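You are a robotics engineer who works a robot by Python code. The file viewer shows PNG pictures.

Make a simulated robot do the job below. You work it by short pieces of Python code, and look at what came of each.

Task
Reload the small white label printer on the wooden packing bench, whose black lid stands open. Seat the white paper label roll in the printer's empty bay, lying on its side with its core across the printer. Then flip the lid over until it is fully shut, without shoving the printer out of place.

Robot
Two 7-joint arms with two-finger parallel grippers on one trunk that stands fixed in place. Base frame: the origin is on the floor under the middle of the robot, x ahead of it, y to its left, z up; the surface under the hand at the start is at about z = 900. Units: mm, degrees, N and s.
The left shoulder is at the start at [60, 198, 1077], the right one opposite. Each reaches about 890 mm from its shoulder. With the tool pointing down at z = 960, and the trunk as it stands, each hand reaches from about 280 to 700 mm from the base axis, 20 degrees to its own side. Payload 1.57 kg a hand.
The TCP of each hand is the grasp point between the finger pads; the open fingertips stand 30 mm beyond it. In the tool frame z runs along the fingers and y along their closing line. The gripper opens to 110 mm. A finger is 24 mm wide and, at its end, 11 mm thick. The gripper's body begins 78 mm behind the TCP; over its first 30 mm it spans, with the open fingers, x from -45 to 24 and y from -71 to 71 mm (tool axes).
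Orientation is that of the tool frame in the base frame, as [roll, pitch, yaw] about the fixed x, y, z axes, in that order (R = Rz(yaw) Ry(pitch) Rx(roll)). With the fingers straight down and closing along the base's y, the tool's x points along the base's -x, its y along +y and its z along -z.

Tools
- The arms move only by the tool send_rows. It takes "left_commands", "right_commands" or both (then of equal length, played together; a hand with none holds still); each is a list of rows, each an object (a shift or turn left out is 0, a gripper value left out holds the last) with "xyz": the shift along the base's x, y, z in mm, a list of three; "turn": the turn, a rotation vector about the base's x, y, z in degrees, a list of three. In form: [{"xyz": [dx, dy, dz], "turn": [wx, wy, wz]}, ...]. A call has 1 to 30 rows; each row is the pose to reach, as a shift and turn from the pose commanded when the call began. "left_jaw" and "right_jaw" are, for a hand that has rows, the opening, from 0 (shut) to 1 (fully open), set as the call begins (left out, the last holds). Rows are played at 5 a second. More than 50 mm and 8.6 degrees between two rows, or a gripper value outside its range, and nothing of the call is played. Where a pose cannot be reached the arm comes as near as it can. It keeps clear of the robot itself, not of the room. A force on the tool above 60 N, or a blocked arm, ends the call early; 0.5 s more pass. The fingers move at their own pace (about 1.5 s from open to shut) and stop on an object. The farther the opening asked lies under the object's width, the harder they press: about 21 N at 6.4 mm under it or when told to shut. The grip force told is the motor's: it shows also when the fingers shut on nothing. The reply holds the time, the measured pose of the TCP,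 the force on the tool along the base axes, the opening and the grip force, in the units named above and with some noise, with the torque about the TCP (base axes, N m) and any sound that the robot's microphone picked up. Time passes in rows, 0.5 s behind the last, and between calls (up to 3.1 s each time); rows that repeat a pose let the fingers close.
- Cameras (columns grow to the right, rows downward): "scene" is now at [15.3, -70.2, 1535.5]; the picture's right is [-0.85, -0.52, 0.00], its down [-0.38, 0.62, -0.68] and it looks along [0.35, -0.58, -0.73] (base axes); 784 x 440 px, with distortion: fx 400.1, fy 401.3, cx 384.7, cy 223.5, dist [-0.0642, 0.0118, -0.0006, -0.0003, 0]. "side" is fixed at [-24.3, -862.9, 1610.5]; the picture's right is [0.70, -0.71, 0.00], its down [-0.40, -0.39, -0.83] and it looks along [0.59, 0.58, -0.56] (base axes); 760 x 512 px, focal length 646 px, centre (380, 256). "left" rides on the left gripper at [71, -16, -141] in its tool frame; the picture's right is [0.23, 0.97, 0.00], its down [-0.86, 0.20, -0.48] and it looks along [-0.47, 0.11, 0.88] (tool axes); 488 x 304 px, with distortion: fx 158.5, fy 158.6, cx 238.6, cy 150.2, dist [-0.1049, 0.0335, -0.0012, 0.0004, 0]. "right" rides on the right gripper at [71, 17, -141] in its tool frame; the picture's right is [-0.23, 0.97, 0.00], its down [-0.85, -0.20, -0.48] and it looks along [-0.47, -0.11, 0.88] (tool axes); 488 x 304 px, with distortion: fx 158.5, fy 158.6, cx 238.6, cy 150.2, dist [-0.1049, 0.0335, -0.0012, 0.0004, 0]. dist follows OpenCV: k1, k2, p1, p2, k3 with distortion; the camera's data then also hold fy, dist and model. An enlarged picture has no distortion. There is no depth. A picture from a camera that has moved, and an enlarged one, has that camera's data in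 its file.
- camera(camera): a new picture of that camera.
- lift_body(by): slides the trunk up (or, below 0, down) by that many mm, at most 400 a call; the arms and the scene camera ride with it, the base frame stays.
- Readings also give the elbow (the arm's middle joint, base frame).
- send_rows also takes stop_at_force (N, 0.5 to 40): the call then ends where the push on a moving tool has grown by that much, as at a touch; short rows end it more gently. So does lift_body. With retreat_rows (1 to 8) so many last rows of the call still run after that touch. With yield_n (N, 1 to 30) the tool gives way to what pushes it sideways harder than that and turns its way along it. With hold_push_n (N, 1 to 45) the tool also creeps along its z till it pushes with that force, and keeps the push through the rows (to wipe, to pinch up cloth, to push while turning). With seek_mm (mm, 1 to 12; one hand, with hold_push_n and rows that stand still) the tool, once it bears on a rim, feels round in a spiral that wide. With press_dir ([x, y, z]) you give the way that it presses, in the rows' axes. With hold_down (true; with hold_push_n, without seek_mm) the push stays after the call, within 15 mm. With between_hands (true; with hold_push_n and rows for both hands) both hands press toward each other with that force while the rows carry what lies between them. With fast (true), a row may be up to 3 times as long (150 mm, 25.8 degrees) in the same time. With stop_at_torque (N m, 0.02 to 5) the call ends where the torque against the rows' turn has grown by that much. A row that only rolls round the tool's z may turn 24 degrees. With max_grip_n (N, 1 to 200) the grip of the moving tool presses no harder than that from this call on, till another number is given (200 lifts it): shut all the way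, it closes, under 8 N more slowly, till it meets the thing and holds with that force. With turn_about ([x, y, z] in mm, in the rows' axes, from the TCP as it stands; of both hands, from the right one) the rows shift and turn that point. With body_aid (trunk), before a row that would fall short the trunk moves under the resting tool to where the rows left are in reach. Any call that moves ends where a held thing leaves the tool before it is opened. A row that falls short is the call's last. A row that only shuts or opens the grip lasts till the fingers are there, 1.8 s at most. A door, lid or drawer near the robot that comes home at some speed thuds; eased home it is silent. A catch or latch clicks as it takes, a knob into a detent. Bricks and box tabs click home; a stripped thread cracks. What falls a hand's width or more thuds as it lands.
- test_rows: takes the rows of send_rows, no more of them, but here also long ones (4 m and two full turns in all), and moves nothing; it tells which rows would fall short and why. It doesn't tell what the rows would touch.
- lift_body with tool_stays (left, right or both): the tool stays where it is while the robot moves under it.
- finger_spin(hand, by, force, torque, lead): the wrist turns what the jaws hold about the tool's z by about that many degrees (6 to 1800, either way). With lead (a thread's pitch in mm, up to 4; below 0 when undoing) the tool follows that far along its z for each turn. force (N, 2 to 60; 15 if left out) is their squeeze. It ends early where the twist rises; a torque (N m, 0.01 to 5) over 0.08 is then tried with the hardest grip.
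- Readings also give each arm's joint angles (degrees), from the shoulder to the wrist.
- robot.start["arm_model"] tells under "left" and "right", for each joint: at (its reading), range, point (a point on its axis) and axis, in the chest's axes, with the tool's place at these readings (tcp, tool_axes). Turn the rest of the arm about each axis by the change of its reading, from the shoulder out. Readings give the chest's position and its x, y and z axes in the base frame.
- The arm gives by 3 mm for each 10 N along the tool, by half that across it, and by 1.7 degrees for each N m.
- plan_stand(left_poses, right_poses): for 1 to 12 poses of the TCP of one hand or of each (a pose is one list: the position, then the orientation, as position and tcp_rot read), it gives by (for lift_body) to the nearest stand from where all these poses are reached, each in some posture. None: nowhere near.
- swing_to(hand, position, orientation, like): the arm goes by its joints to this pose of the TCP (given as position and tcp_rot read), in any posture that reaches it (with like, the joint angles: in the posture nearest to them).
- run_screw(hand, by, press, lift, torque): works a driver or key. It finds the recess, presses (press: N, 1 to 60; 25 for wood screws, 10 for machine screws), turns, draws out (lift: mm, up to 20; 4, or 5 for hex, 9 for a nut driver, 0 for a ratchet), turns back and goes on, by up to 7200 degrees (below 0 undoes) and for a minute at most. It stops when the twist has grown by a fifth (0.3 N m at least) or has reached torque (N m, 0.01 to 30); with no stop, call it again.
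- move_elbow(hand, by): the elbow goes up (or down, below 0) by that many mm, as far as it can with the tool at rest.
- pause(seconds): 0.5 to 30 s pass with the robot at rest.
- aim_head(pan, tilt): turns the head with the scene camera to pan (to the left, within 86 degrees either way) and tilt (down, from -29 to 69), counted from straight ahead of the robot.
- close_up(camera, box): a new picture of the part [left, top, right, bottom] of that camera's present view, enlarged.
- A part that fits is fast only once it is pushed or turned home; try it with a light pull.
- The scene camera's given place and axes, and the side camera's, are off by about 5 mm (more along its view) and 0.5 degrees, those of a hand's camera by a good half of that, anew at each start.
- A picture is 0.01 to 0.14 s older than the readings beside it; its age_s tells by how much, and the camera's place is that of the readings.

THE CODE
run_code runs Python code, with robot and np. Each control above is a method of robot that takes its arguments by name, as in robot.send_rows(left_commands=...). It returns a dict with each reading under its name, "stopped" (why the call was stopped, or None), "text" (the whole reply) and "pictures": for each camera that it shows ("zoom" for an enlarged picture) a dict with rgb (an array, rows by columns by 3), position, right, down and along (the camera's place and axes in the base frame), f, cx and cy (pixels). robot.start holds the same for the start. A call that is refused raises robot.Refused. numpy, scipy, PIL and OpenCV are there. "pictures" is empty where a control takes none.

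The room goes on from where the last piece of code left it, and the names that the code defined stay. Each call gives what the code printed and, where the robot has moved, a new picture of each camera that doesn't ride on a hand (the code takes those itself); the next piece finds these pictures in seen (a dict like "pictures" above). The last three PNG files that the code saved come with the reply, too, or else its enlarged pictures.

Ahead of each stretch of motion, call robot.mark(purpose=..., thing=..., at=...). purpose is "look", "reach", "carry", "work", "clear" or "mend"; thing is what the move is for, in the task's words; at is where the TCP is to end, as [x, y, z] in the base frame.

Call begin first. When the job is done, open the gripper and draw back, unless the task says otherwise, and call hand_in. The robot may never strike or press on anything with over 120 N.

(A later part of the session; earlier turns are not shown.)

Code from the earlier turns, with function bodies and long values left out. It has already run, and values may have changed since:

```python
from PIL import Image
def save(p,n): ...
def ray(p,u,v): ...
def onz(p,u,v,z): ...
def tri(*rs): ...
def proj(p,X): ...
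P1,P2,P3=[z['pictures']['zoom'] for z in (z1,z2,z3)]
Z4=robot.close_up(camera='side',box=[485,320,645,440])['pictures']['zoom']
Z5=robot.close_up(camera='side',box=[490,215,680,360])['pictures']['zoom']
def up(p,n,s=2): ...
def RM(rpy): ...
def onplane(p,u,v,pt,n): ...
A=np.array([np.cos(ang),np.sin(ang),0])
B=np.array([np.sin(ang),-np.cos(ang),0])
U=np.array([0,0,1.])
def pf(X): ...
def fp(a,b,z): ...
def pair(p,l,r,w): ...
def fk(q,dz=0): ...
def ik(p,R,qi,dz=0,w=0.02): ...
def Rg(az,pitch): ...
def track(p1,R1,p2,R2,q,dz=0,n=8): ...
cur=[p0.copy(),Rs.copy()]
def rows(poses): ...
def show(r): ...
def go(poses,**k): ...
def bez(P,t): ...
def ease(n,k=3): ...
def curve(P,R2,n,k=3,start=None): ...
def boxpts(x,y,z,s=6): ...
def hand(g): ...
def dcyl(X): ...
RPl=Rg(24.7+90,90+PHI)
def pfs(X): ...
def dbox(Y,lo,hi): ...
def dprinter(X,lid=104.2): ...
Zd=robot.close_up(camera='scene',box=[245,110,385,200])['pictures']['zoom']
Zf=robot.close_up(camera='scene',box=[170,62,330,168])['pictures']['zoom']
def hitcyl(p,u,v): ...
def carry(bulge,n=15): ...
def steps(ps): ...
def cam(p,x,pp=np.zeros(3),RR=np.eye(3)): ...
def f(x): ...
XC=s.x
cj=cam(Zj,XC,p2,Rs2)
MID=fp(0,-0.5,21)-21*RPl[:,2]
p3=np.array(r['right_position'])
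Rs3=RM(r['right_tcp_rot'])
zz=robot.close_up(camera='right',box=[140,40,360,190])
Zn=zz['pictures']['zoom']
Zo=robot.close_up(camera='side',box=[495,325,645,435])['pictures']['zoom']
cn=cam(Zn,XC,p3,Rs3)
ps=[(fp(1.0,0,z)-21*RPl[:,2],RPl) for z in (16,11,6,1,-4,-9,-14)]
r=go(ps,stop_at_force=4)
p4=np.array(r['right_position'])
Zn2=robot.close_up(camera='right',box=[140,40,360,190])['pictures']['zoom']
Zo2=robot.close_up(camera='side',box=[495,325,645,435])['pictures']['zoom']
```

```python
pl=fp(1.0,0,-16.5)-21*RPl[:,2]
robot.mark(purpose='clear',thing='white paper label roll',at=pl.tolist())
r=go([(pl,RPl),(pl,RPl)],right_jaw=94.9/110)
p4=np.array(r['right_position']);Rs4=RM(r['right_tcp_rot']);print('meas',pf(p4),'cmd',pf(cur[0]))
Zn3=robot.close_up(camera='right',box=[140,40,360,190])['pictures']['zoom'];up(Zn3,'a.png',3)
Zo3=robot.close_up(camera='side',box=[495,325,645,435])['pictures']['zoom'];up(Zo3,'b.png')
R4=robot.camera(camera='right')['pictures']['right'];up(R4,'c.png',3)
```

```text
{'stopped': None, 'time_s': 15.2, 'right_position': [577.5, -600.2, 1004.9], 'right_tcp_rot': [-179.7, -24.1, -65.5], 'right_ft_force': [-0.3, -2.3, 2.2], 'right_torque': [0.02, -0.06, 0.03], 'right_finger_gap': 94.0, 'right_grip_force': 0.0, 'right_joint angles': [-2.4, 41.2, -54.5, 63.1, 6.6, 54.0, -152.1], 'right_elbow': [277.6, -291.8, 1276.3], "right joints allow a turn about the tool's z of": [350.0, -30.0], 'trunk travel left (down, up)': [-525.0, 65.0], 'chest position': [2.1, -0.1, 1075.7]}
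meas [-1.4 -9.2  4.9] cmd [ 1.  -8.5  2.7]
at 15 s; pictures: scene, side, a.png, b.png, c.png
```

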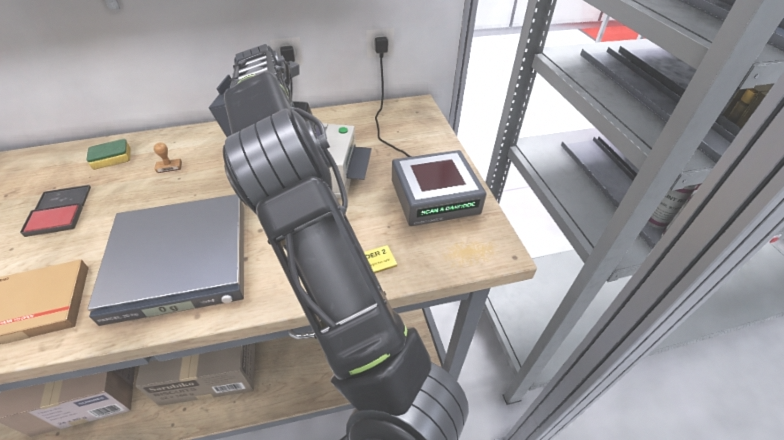

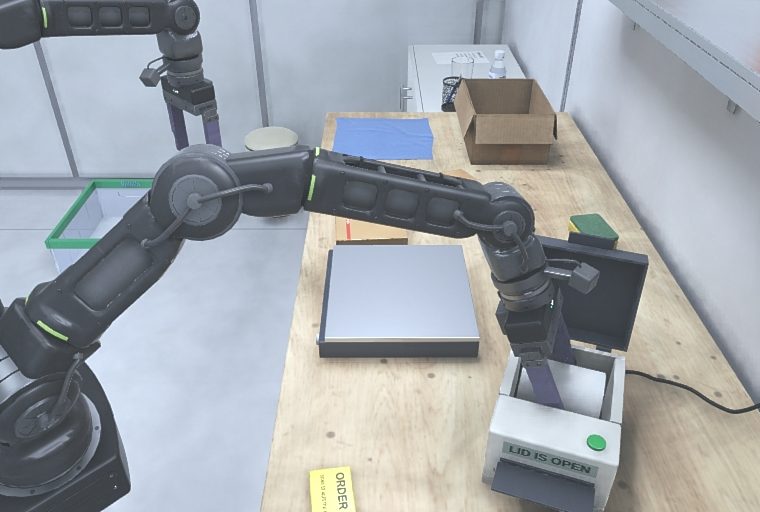

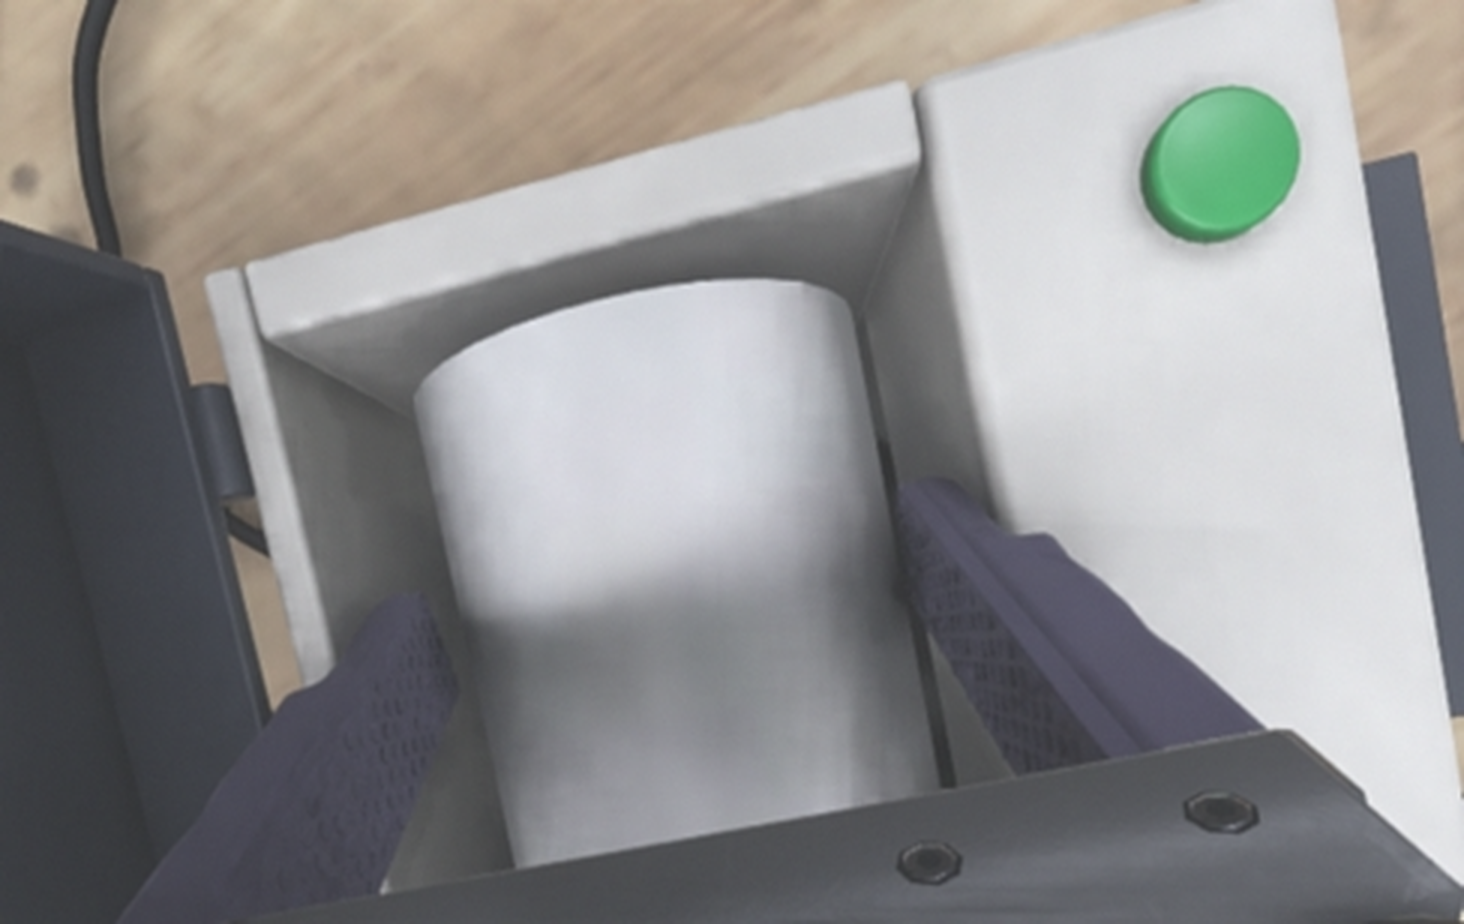

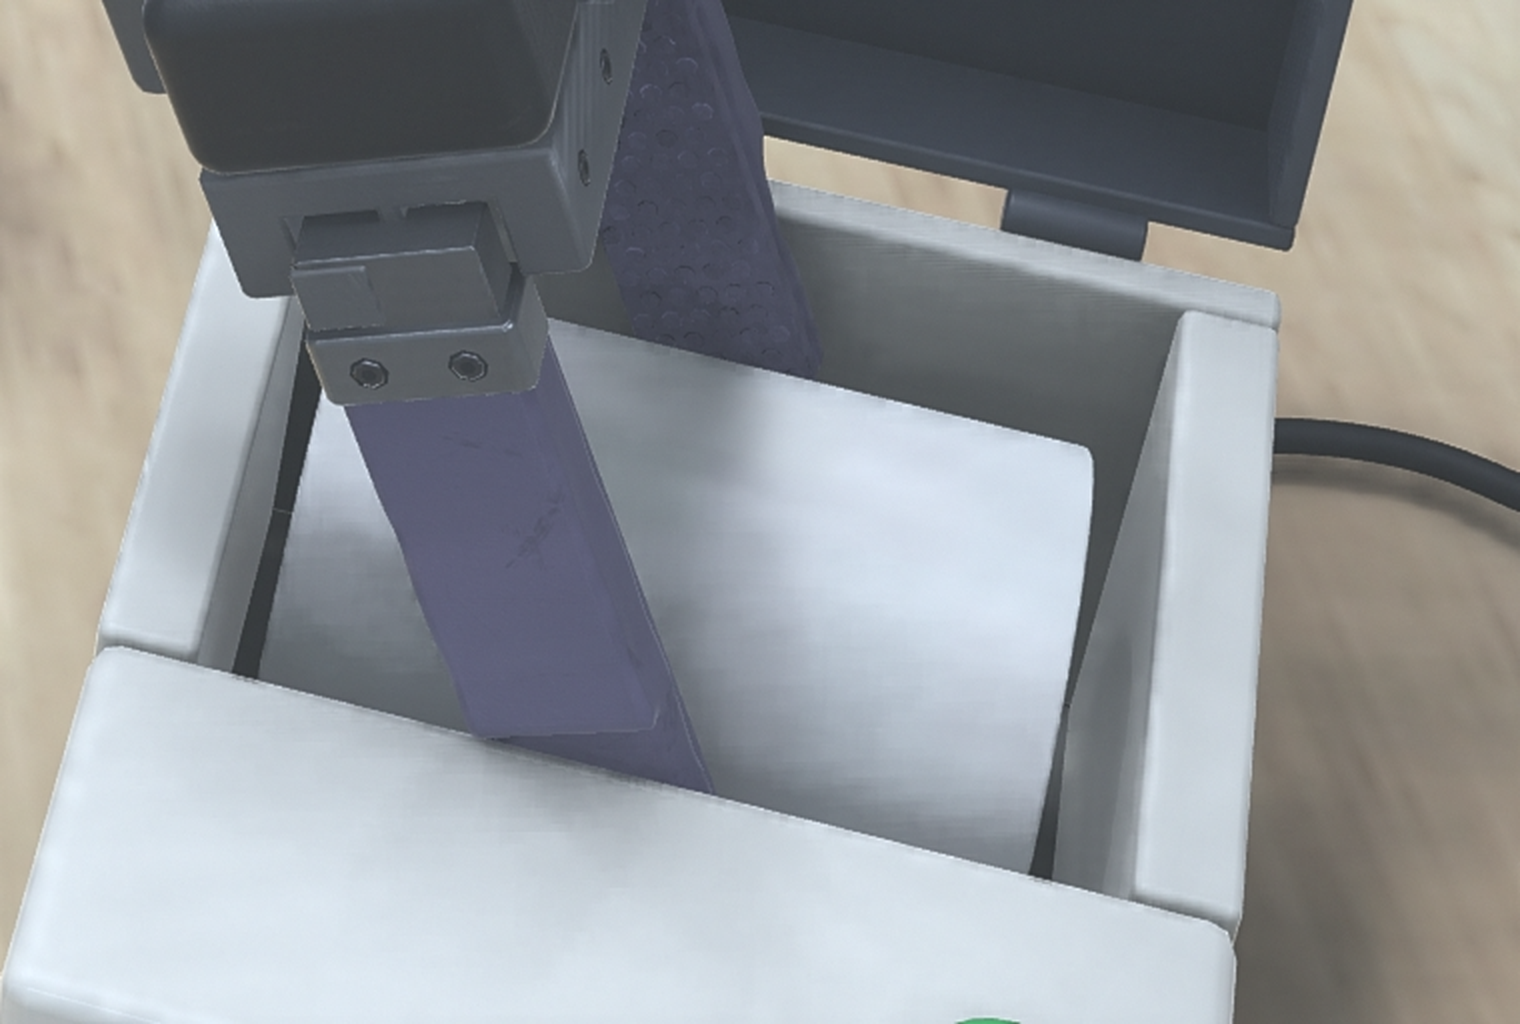

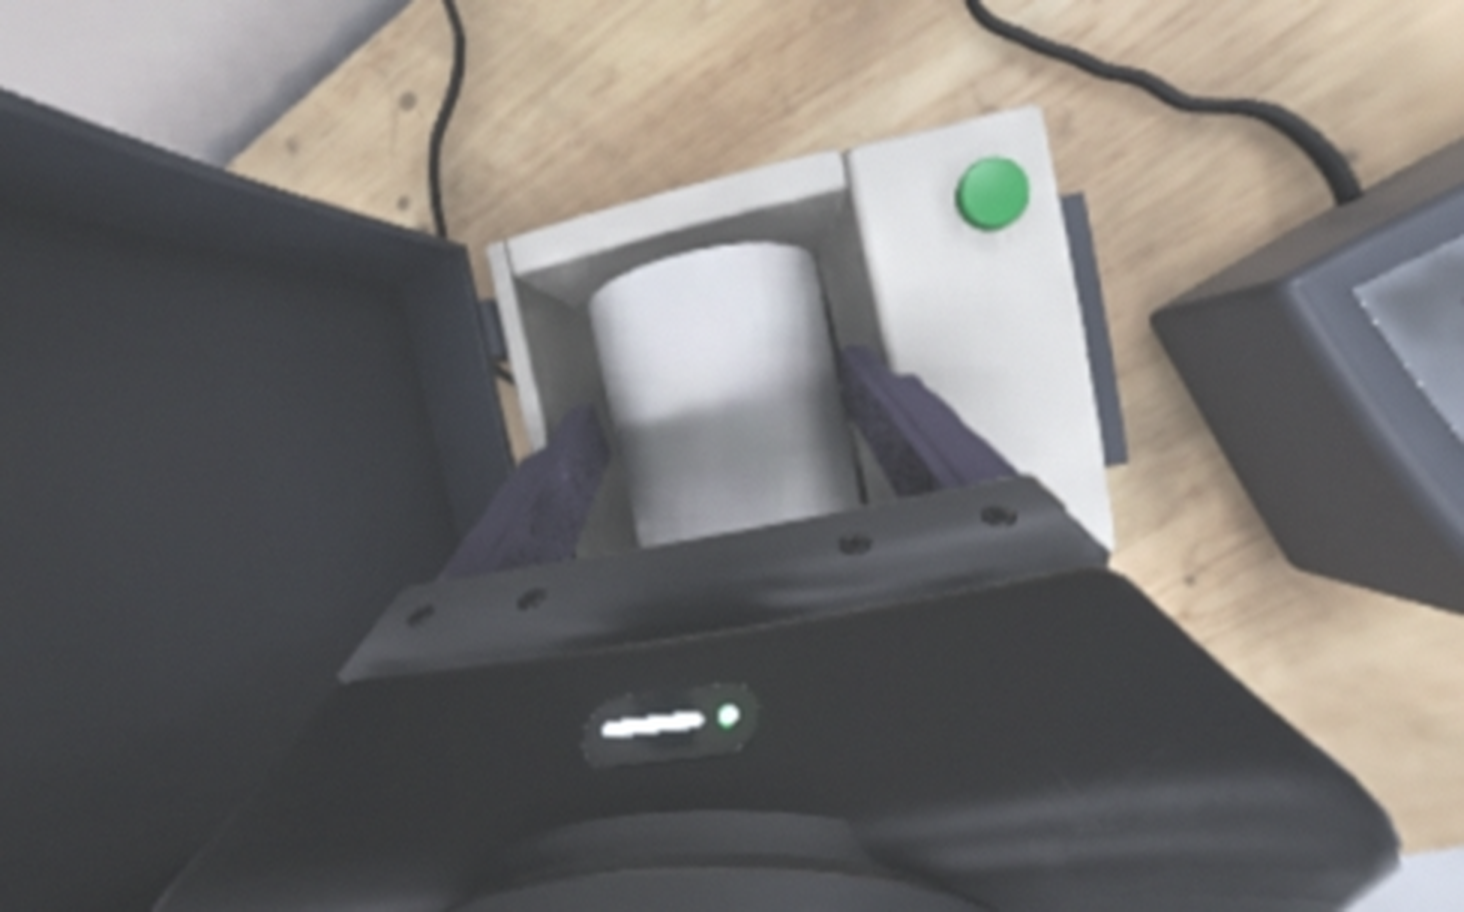

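```python
HG=np.array([69.6,0.0]);L0a=104.2
def lf(X,lid=L0a):
    Y=pf(X);c,s=np.cos(np.radians(lid)),np.sin(np.radians(lid));a=Y[0]-HG[0];z=Y[2]-HG[1];return np.array([-a*c+z*s,Y[1],a*s+z*c])
for n,a,b in (('tab base near',(641,192),(552,283)),('tab base far',(956,248),(644,167)),('tab top near',(652,122),(523,235)),('tab top far',(973,177),(613,119)),('rim top near',(386,200),(580,364)),('rim top far',(1211,348),(793,74)),('back top near',(409,141),(446,386)),('rim bot near',(281,793),(836,790)),('rim bot far',(1058,965),(1002,486))):
    X,e=tri(ray(Z5,a[0]/2,a[1]/2),ray(Zf,b[0]/2,b[1]/2));print(n,pf(X),lf(X),e)
print('tab back',lf(onplane(Zf,510/2,231/2,fp(0,-29.5,0),B)),lf(onplane(Zf,524/2,233/2,fp(0,-29.5,0),B)))
print('knuckle',pf(tri(ray(Z4,1027/2,243/2),ray(Zd,353/2,193/2))[0]))
def lidpose(lid,beta,rc=136.5,b=0,n=34.5):
    c,s=np.cos(np.radians(lid)),np.sin(np.radians(lid));rr=-A*c+U*s;nn=A*s+U*c
    cb,sb=np.cos(np.radians(beta)),np.sin(np.radians(beta));z=cb*B-sb*rr;y=-nn;R=np.c_[np.cross(y,z),y,z]
    corner=fp(HG[0],b,HG[1])+rc*rr+n*nn
    return corner-R@np.array([-12,0,30.]),R
qn=np.array(r['right_joint angles'])
for beta in (15,25,35):
    UP=(cur[0]+50*U-12*B,RPl);T=lidpose(L0a,beta)
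    ap=curve([UP[0]+110*U-30*B,T[0]-70*T[1][:,2]+15*U-10*A,T[0]],T[1],11,start=UP)
    arc=[lidpose(l,beta) for l in np.linspace(L0a,0,14)[1:]]
    print(beta,robot.test_rows(right_commands=rows([UP]+ap+arc))['text'])
    qq=qn.copy()
    for i,(p,R) in enumerate([UP]+ap+arc):
        qq,e=ik(p,R,qq)
        if i%2==0 or i==11: print(i,pf(p),qq,round(e,1),[float(v) for v in dprinter(hand(max(24,94-14*i) if i<12 else 12.5)@R.T+p,L0a if i<12 else np.linspace(L0a,0,14)[i-11])])
```

```text
tab base near [130.2 -28.8 123. ] [134.1 -28.8  28.6] [0.9, 0.9]
tab base far [129.4  30.1 123.6] [134.5  30.1  27.7] [1.0, 1.0]
tab top near [133.4 -29.4 136.6] [148.  -29.4  28.4] [1.4, 1.4]
tab top far [134.2  30.3 136.7] [148.3  30.3  29.1] [1.2, 1.2]
rim top near [102.1 -74.5 128.8] [132.9 -74.5  -0.1] [0.6, 0.6]
rim top far [104.   75.6 128.2] [132.7  75.6   1.9] [0.7, 0.7]
back top near [138.5 -74.4 120.4] [133.6 -74.4  37.2] [0.6, 0.6]
rim bot near [ 69.7 -74.5   5.4] [  5.3 -74.5  -1.2] [0.7, 0.7]
rim bot far [72.2 75.7  3.1] [ 3.7 75.7  1.7] [0.8, 0.8]
tab back [148.2 -29.5  30.9] [147.1 -29.5  27.5]
knuckle [69.7 36.  -0.4]
15 every row is in reach
0 [  1.  -20.5  52.7] [  -4.7   39.   -55.8   59.1    5.1   60.8 -151.5] 0.0 [20.4, 15.3, 65.0]
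2 [  5.6 -30.9  85.8] [ -13.6   36.4  -61.    64.2   -0.9   57.3 -148.2] 0.0 [53.5, 30.5, 69.8]
4 [ 36.1 -50.3 132.1] [ -27.9   38.   -70.2   69.2  -10.    51.9 -140.1] 0.0 [99.3, 29.3, 67.0]
6 [ 80.5 -61.4 154.7] [ -34.3   46.   -76.    69.6  -15.1   47.1 -132.2] 0.0 [127.7, 1.0, 37.1]
8 [121.3 -55.9 157.1] [ -34.2   56.6  -80.1   67.4  -18.5   41.5 -124.3] 0.0 [141.0, 7.3, 2.1]
10 [140.1 -32.9 146.1] [ -30.6   66.2  -84.5   65.5  -21.    35.3 -116.6] 0.0 [140.4, 5.5, 6.2]
11 [141.3 -25.9 142.6] [ -29.6   68.2  -85.6   65.2  -21.5   33.8 -114.8] 0.0 [138.6, 3.5, 8.0]
12 [120.7 -25.9 151.2] [ -33.4   66.5  -88.9   72.9  -19.7   27.3 -109.6] 0.0 [138.4, 3.5, 2.2]
14 [ 76.9 -25.9 159.5] [ -39.3   64.4  -95.    87.   -14.8   13.8 -100.6] 0.0 [130.0, 3.5, 2.2]
16 [ 32.6 -25.9 155.3] [-42.8  62.7 -99.1  99.3  -8.4  -0.1 -93.7] 0.0 [110.1, 3.5, 2.3]
18 [ -8.8 -25.9 139. ] [-43.6  59.9 -99.9 109.7  -1.8 -14.4 -87.7] 0.0 [83.4, 3.5, 2.2]
20 [-44.2 -25.9 112. ] [-41.1  55.6 -96.7 117.7   4.1 -29.3 -81.4] 0.0 [54.7, 3.5, 2.2]
22 [-70.7 -25.9  76.2] [-34.3  51.7 -89.2 122.6   9.  -44.5 -73.2] 0.0 [28.5, 3.5, 2.2]
24 [-86.3 -25.9  34.5] [-23.7  51.1 -78.1 123.9  14.2 -58.5 -62.1] 0.0 [12.2, 3.5, 2.2]
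25 every row is in reach
0 [  1.  -20.5  52.7] [  -4.7   39.   -55.8   59.1    5.1   60.8 -151.5] 0.0 [20.4, 15.3, 65.0]
2 [  5.8 -30.6  86.3] [ -12.2   36.8  -60.1   62.3    0.    59.3 -148.8] 0.0 [53.8, 30.7, 69.4]
4 [ 37.  -48.4 135.7] [ -23.1   38.3  -66.7   63.1   -7.5   57.8 -142.6] 0.0 [102.2, 29.3, 66.6]
6 [ 82.3 -57.4 161.7] [ -27.1   44.9  -70.1   59.3  -11.7   56.6 -137.1] 0.0 [133.4, 1.1, 36.7]
8 [123.4 -51.  165.1] [ -25.9   53.2  -72.2   53.9  -14.5   54.  -132.2] 0.0 [146.5, 12.9, 3.2]
10 [141.5 -28.8 151.3] [ -23.    60.   -74.7   51.7  -17.    48.8 -127.4] 0.0 [141.8, 6.9, 6.2]
11 [142.3 -22.1 146.7] [ -22.4   61.3  -75.4   51.7  -17.6   47.3 -126.3] 0.0 [138.6, 3.5, 8.0]
12 [121.1 -22.1 155.4] [ -28.1   57.1  -78.7   62.7  -16.9   38.9 -121.4] 0.0 [138.7, 3.5, 2.2]
14 [ 76.2 -22.1 163.6] [ -37.4   50.5  -86.    80.8  -14.2   22.6 -113.5] 0.0 [137.4, 3.5, 2.3]
16 [ 30.8 -22.1 159.1] [ -44.    44.9  -92.4   95.6  -10.2    6.1 -108.1] 0.0 [126.5, 3.5, 2.3]
18 [-11.6 -22.1 142.2] [ -47.    38.   -95.3  107.9   -6.6  -10.9 -104.3] 0.0 [96.2, 3.5, 2.2]
20 [-47.7 -22.1 114.2] [-43.7  29.1 -92.3 117.1  -5.6 -28.7 -99.8] 0.0 [62.0, 3.5, 2.2]
22 [-74.7 -22.1  77.4] [-28.2  25.2 -79.7 122.6  -7.6 -47.6 -88.7] 0.0 [25.5, 3.5, 2.2]
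24 [-90.5 -22.1  34.5] [ -9.6  32.8 -65.7 123.7  -5.6 -66.6 -71.4] 0.0 [12.2, 3.5, 2.2]
35 every row is in reach
0 [  1.  -20.5  52.7] [  -4.7   39.   -55.8   59.1    5.1   60.8 -151.5] 0.0 [20.4, 15.3, 65.0]
2 [  5.9 -30.2  86.8] [ -10.6   37.3  -59.2   60.2    0.9   61.3 -149.3] 0.0 [54.2, 30.5, 69.0]
4 [ 37.8 -45.9 138.8] [ -17.8   39.4  -63.4   56.1   -4.6   64.  -144.9] 0.0 [104.9, 29.4, 66.1]
6 [ 83.8 -52.4 167.9] [ -17.7   46.3  -64.5   45.5   -6.7   67.7 -141.8] 0.0 [138.6, 5.6, 36.4]
8 [125.2 -44.6 172.2] [ -11.9   55.2  -64.5   30.9   -7.4   70.9 -139.6] 0.0 [151.6, 18.0, 4.0]
10 [142.6 -23.7 155.7] [  -6.7   61.6  -65.4   22.8   -8.6   69.6 -137.7] 0.0 [143.1, 8.2, 6.3]
11 [143.2 -17.7 150.1] [  -6.5   62.3  -66.    23.6   -9.2   67.9 -137.1] 0.0 [138.6, 3.5, 8.0]
12 [121.5 -17.7 158.9] [ -18.2   53.7  -69.5   47.   -10.1   53.5 -132.3] 0.0 [138.7, 3.5, 2.2]
14 [ 75.6 -17.7 167. ] [ -30.8   41.7  -76.    71.6   -9.5   34.  -126. ] 0.0 [137.4, 3.5, 2.3]
16 [ 29.3 -17.7 162.2] [ -40.5   31.   -83.2   89.4   -8.    16.1 -122.6] 0.0 [134.3, 3.5, 2.3]
18 [-14.  -17.7 144.8] [ -47.5   18.8  -89.   103.3   -7.1   -1.5 -121.6] 0.0 [108.2, 3.5, 2.2]
20 [-50.7 -17.7 116. ] [ -42.9    4.7  -84.7  113.6  -12.9  -19.  -117.1] 0.0 [68.2, 3.5, 2.2]
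22 [-78.1 -17.7  78.3] [-16.   13.8 -70.  119.5 -29.1 -44.7 -84.3] 0.0 [25.1, 3.5, 2.2]
24 [-93.9 -17.7  34.5] [  2.9  27.8 -58.9 120.5 -23.9 -70.  -68.2] 0.0 [12.2, 3.5, 2.2]
at 15 s; pictures: scene, side
```

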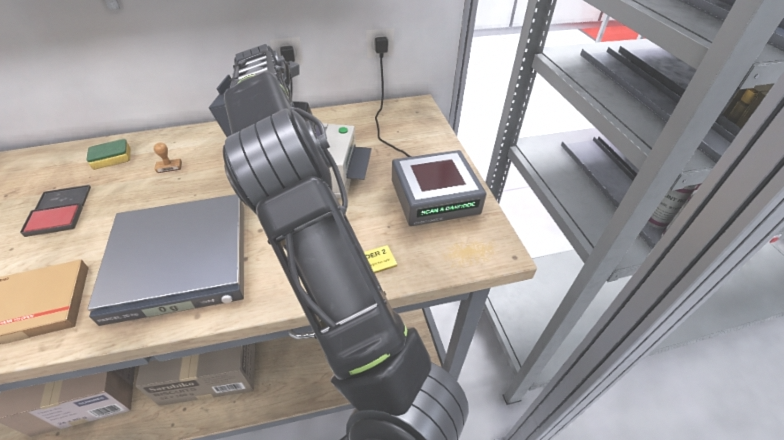

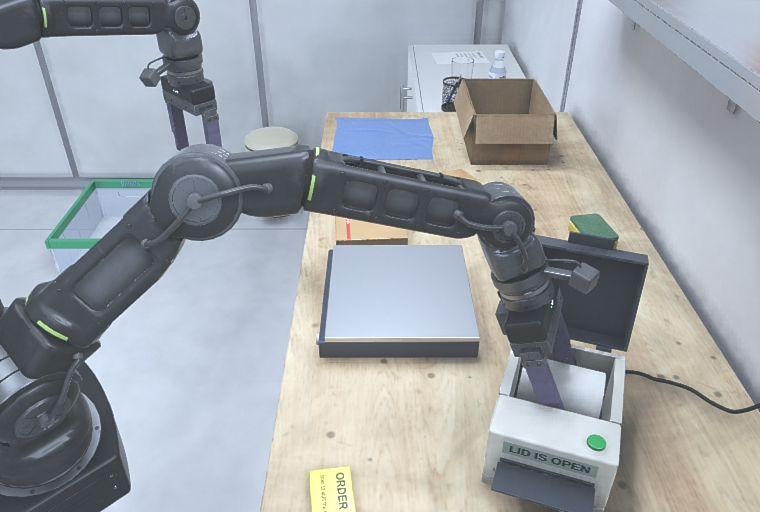

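```python
def dprinter(X,lid=104.2):
    Y=pfs(X);d=min(dbox(Y,(-124,-75,-100),(-58,75,0)),dbox(Y,(58,-75,-100),(65,75,0)),dbox(Y,(-58,-75,-100),(58,-61.5,0)),dbox(Y,(-58,61.5,-100),(58,75,0)))
    c,s=np.cos(np.radians(lid)),np.sin(np.radians(lid));a=Y[:,0]-HG[0];z=Y[:,2]-HG[1]
    L=np.c_[-a*c+z*s,Y[:,1],a*s+z*c]
    return [round(float(v),1) for v in (d,dbox(L,(4,-75,0),(133.5,75,38)),dbox(L,(133,-30,27.5),(149,30,33)))]
BETA=22
UP=(cur[0]+48*U-14*B,RPl);T=lidpose(L0a,BETA,rc=140,b=4,n=31)
lift=[(cur[0]+12*U-2*B,RPl),(cur[0]+32*U-8*B,RPl),UP]
ap=curve([UP[0]+125*U-35*B,T[0]-45*T[1][:,2]+40*U+3*A,T[0]],T[1],11,start=UP)
for i,(p,R) in enumerate(ap): print(pf(p),dprinter(hand(min(94,max(26,94-14*(i-1))))@R.T+p))
ok=min(min(dprinter(hand(min(94,max(26,94-14*(i-1))))@R.T+p)) for i,(p,R) in enumerate(ap))>5
t=robot.test_rows(right_commands=rows(lift+ap+[lidpose(l,BETA,b=4,n=28) for l in np.linspace(L0a,0,14)[1:]]))['text'];print(t,ok)
if ok and t.startswith('every'):
    robot.mark(purpose='clear',thing='white paper label roll',at=UP[0].tolist())
    r=go(lift)
    robot.mark(purpose='reach',thing='black lid of the printer',at=T[0].tolist())
    r=go(ap,right_jaw=26/110)
    p5=np.array(r['right_position']);Rs5=RM(r['right_tcp_rot']);print('meas',pf(p5),'cmd',pf(cur[0]))
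    Zp=robot.close_up(camera='right',box=[170,80,310,180])['pictures']['zoom'];up(Zp,'a.png',3)
    Zq=robot.close_up(camera='side',box=[520,190,660,290])['pictures']['zoom'];up(Zq,'b.png')
```

```text
[  1.6 -26.3  64.2] [31.4, 17.7, 60.0]
[  6.  -33.   88.9] [55.3, 19.8, 59.7]
[ 19.3 -41.1 120.1] [85.9, 22.0, 53.2]
[ 38.5 -46.5 144.5] [111.0, 16.2, 46.6]
[ 61.1 -49.3 162. ] [130.7, 6.9, 35.1]
[ 84.7 -49.4 172.8] [145.8, 12.3, 22.5]
[106.8 -46.5 176.9] [153.9, 20.8, 10.4]
[124.9 -40.6 174.4] [156.7, 22.5, 8.6]
[136.6 -31.6 165.4] [153.1, 18.4, 6.5]
[139.7 -23.8 155.7] [146.4, 11.4, 10.0]
[139.5 -19.3 149.8] [141.6, 6.5, 9.5]
every row is in reach True
{'stopped': None, 'time_s': 16.3, 'right_position': [572.8, -587.1, 1050.8], 'right_tcp_rot': [-179.8, -23.8, -65.5], 'right_ft_force': [-0.1, 0.7, -1.1], 'right_torque': [0.0, 0.0, 0.02], 'right_finger_gap': 94.5, 'right_grip_force': 0.1, 'right_joint angles': [-6.0, 37.5, -55.7, 61.6, 3.6, 59.7, -150.8], 'right_elbow': [266.0, -285.1, 1288.2], "right joints allow a turn about the tool's z of": [350.0, -30.0], 'trunk travel left (down, up)': [-525.0, 65.0], 'chest position': [2.2, 0.0, 1075.6]}
{'stopped': None, 'time_s': 19.6, 'right_position': [700.4, -533.7, 1149.6], 'right_tcp_rot': [146.1, -63.7, -34.2], 'right_ft_force': [-0.5, -1.1, 0.3], 'right_torque': [0.02, 0.03, -0.02], 'right_finger_gap': 26.0, 'right_grip_force': 0.1, 'right_joint angles': [-25.3, 61.2, -78.1, 57.2, -19.7, 42.6, -123.9], 'right_elbow': [323.8, -169.6, 1239.4], "right joints allow a turn about the tool's z of": [330.0, -60.0], 'trunk travel left (down, up)': [-525.0, 65.0], 'chest position': [2.3, 1.2, 1076.3]}
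meas [138.1 -18.3 149.6] cmd [139.5 -19.3 149.8]
at 20 s; pictures: scene, side, a.png, b.png
```

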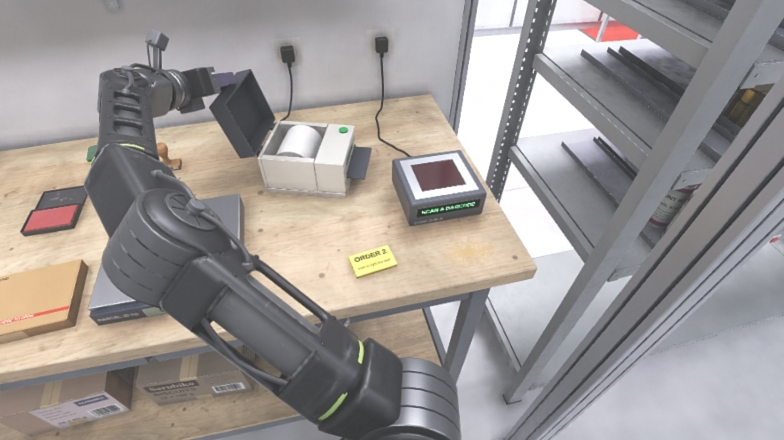

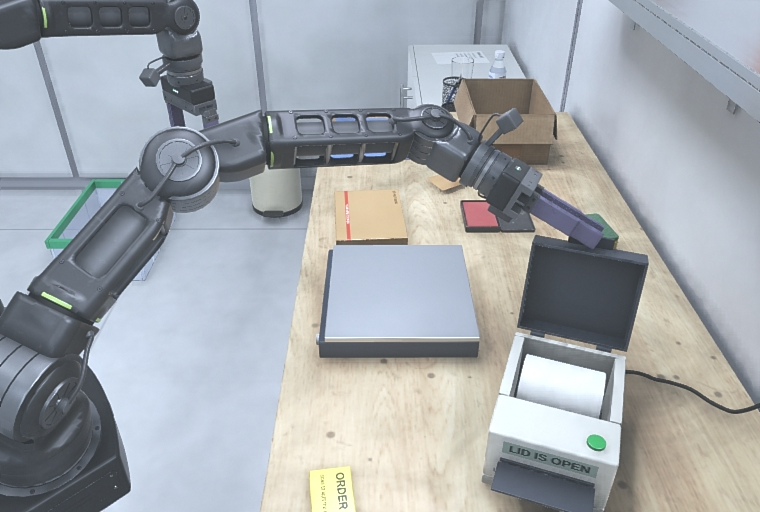

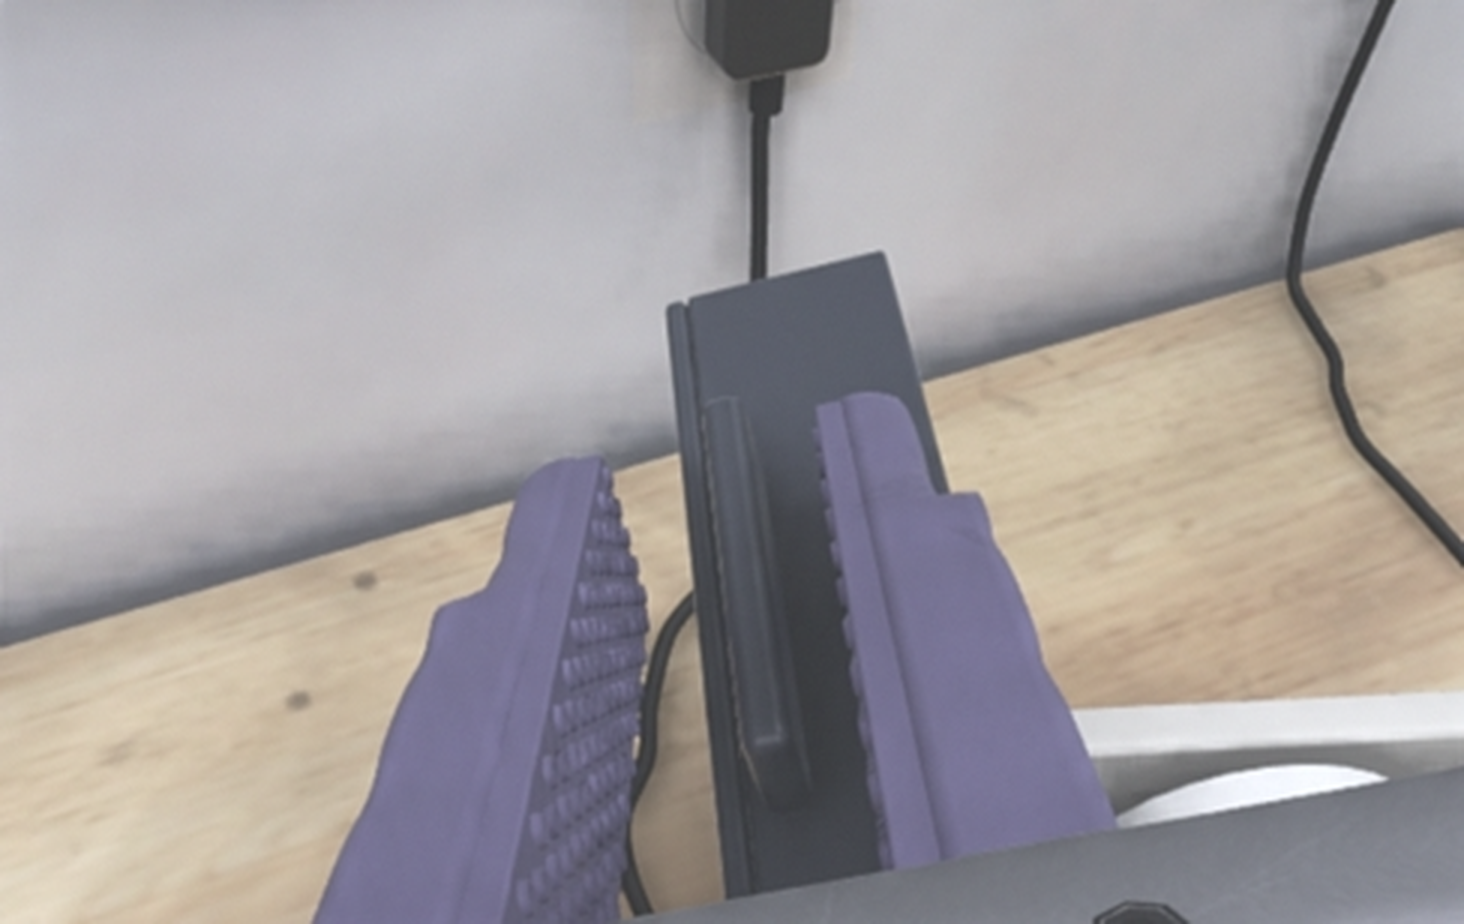

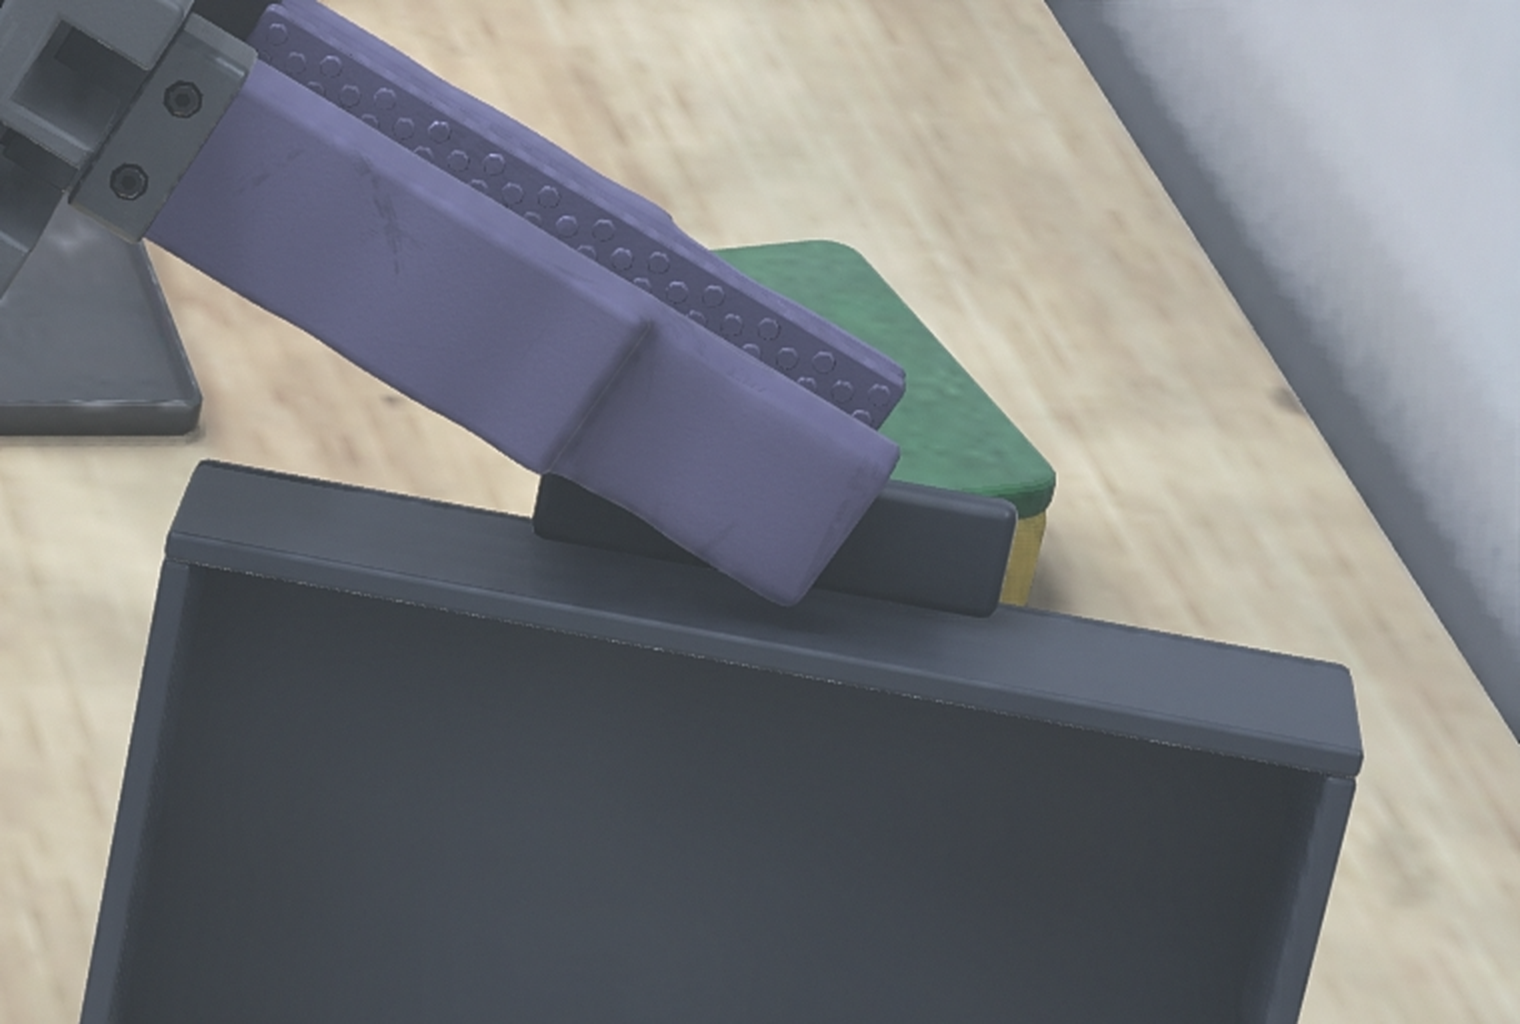

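```python
c_obs=lf(onplane(Zq,790/2,607/2,p5+Rs5[:,1]*23,Rs5[:,1]));c2=lf(onplane(Zq,906/2,384/2,p5-Rs5[:,1]*13.5,Rs5[:,1]))
print(c_obs,lf(p5+Rs5@[-12,23,28]),c2,lf(p5+Rs5@[12,-13.5,30]))
n=18;ts=ease(n)
arc=[lidpose(L0a+(3.5-L0a)*t,BETA,rc=140-2.5*min(1,t*6),b=4,n=31-4*min(1,t*6)) for t in ts]
print(steps(arc));t=robot.test_rows(right_commands=rows(arc))['text'];print(t)
if abs(c_obs[0]-140.5)<2.5 and t.startswith('every'):
    robot.mark(purpose='work',thing='black lid of the printer',at=lidpose(0,BETA,rc=137.5,b=4,n=27)[0].tolist())
    r=go(arc,right_jaw=12.5/110)
    p6=np.array(r['right_position']);Rs6=RM(r['right_tcp_rot']);print('meas',pf(p6),'cmd',pf(cur[0]))
    Zp2=robot.close_up(camera='right',box=[170,80,330,190])['pictures']['zoom'];up(Zp2,'a.png',3)
    Zq2=robot.close_up(camera='side',box=[460,300,680,490])['pictures']['zoom'];up(Zq2,'b.png')
```

```text
[138.4   4.5   6.6] [140.1   3.1   6.7] [160.2  14.   43.2] [161.5  14.   43.2]
(np.float64(19.29773329401802), np.float64(6.293750000000008))
every row is in reach
{'stopped': None, 'time_s': 23.7, 'right_position': [493.0, -628.2, 1035.0], 'right_tcp_rot': [-91.2, -3.3, -133.0], 'right_ft_force': [0.5, 1.1, -0.3], 'right_torque': [0.0, -0.03, 0.0], 'right_finger_gap': 13.0, 'right_grip_force': 0.1, 'right_joint angles': [-14.1, 34.7, -69.5, 123.9, -1.6, -63.2, -74.0], 'right_elbow': [248.5, -271.0, 1315.3], "right joints allow a turn about the tool's z of": [280.0, -180.0], 'trunk travel left (down, up)': [-525.0, 65.0], 'chest position': [1.6, -0.8, 1077.0], 'heard': 'thud'}
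meas [-89.8 -19.1  35. ] cmd [-88.3 -19.3  36.7]
at 24 s; pictures: scene, side, a.png, b.png
```

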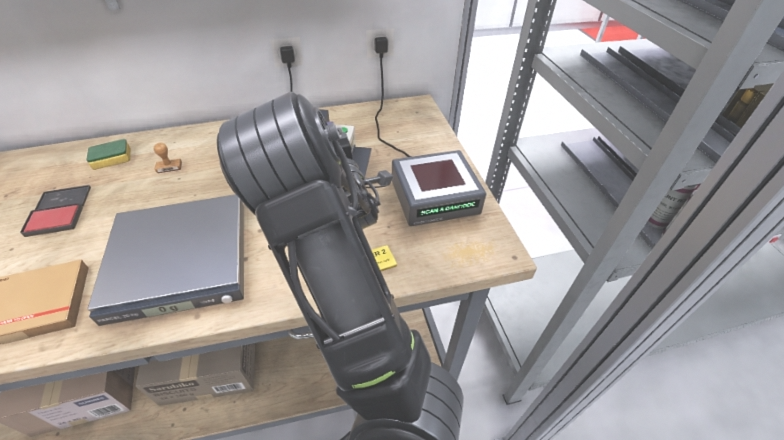

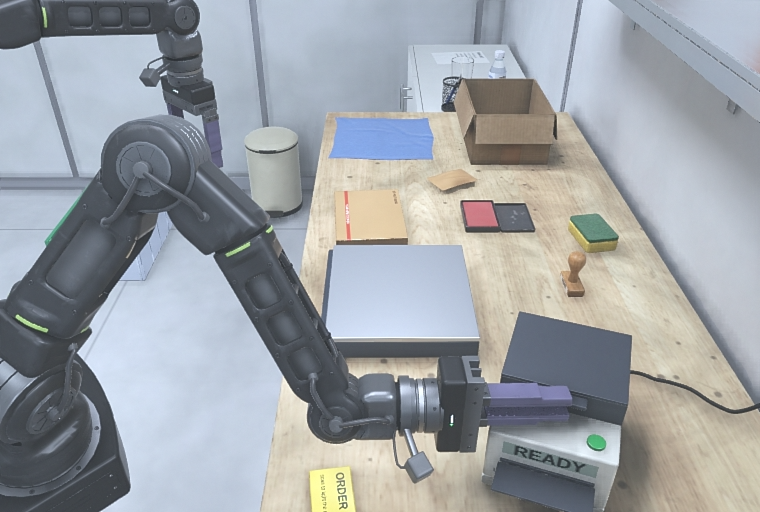

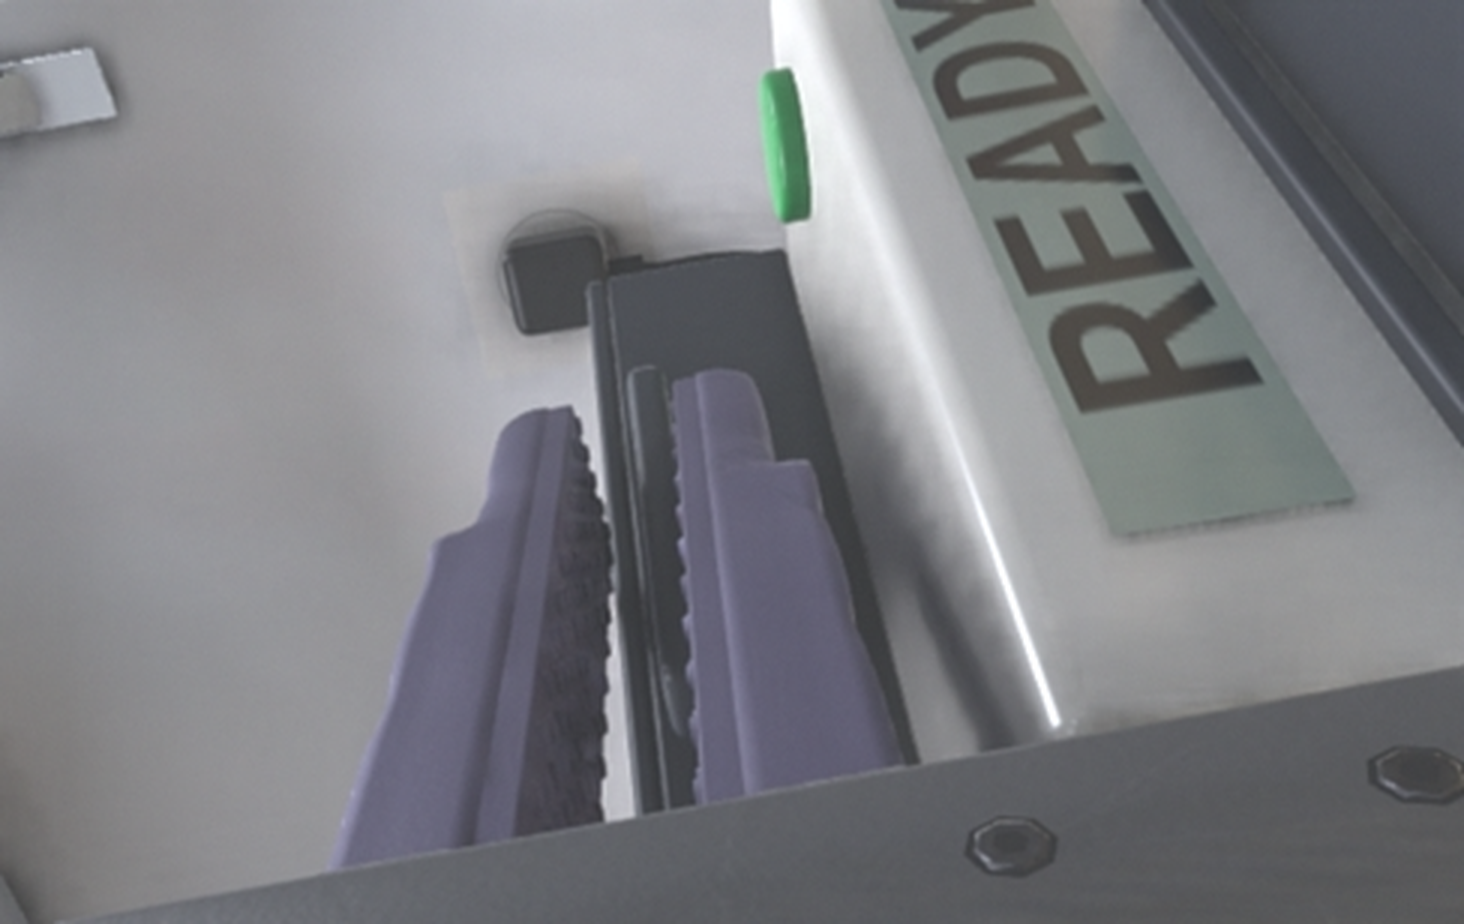

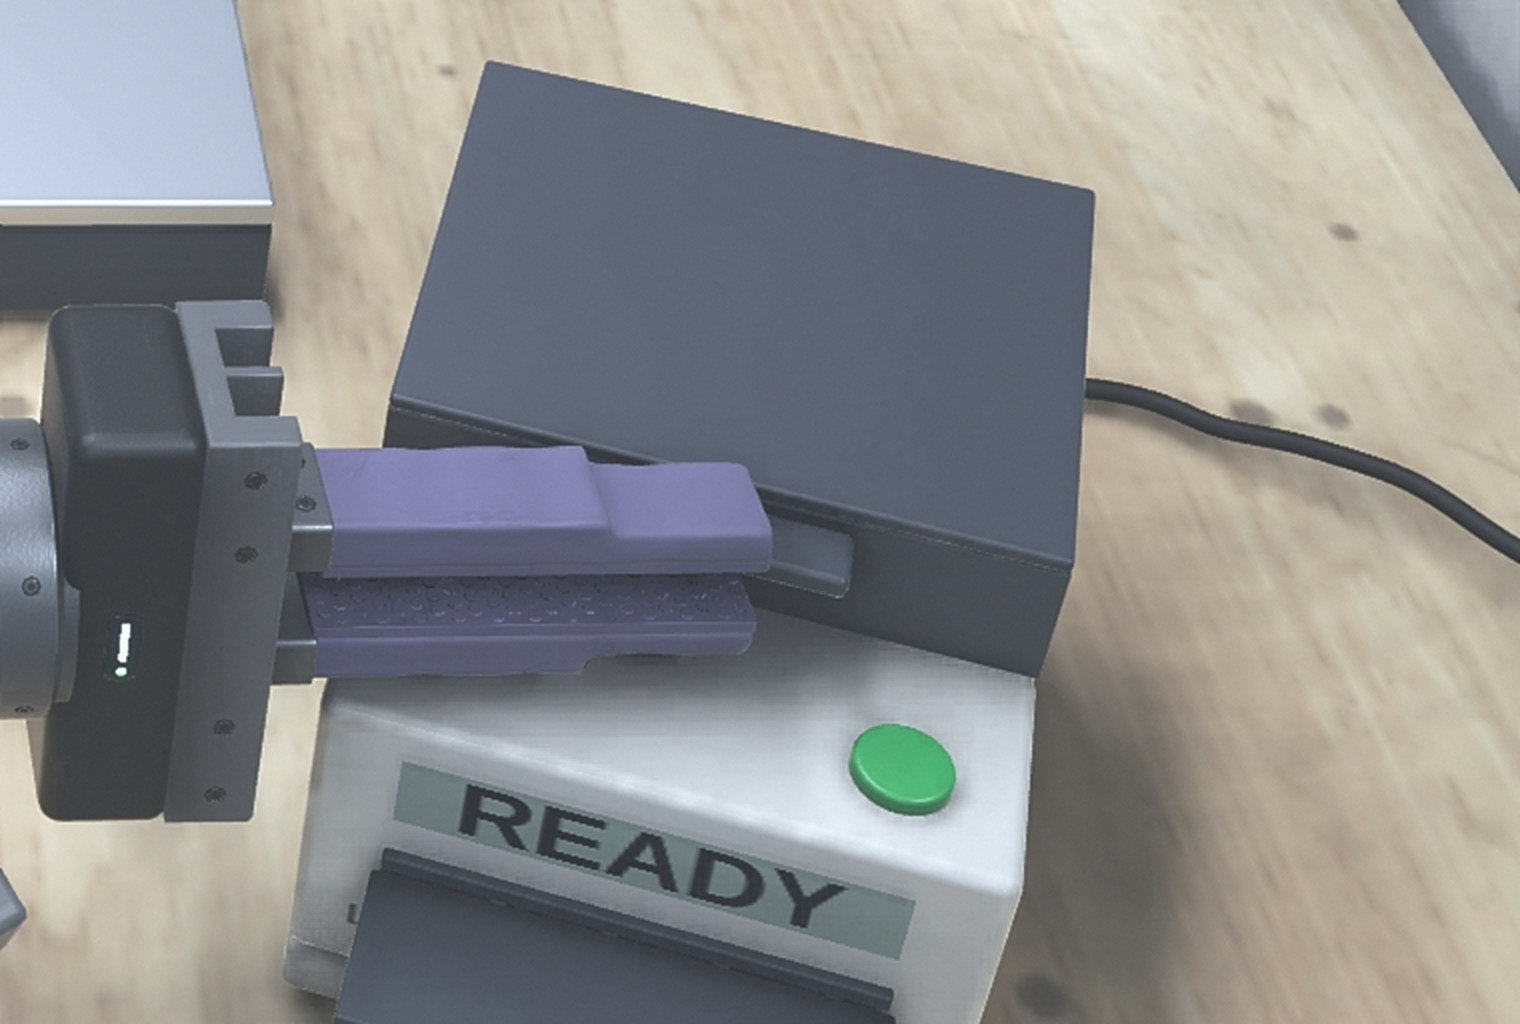

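```python
Zr=robot.close_up(camera='right',box=[225,95,305,175])['pictures']['zoom']
a=np.clip((Zr['rgb']/255.)**0.6*255,0,255).astype(np.uint8);Image.fromarray(a).resize((1464,924),Image.LANCZOS).save('a.png')
print('button',pf(onz(Zq2,903/2,765/2,1003.7)),pf(onz(P1,473,388,1003.7)))
print(pair(Zq2,(488,61),(1095,190),150),pair(Zq2,(390,398),(1075,562),150))
```

```text
button [-100.7   48.1    3.7] [-99.8  47.8   3.7]
(array([68.8, 36.3,  0.6]), array([ 0. , -0.1, -0. ,  0.1])) (array([-63.3,  38.5,   0.2]), array([ 0.1, -0.4, -0.1,  0.4]))
at 24 s; pictures: a.png
```

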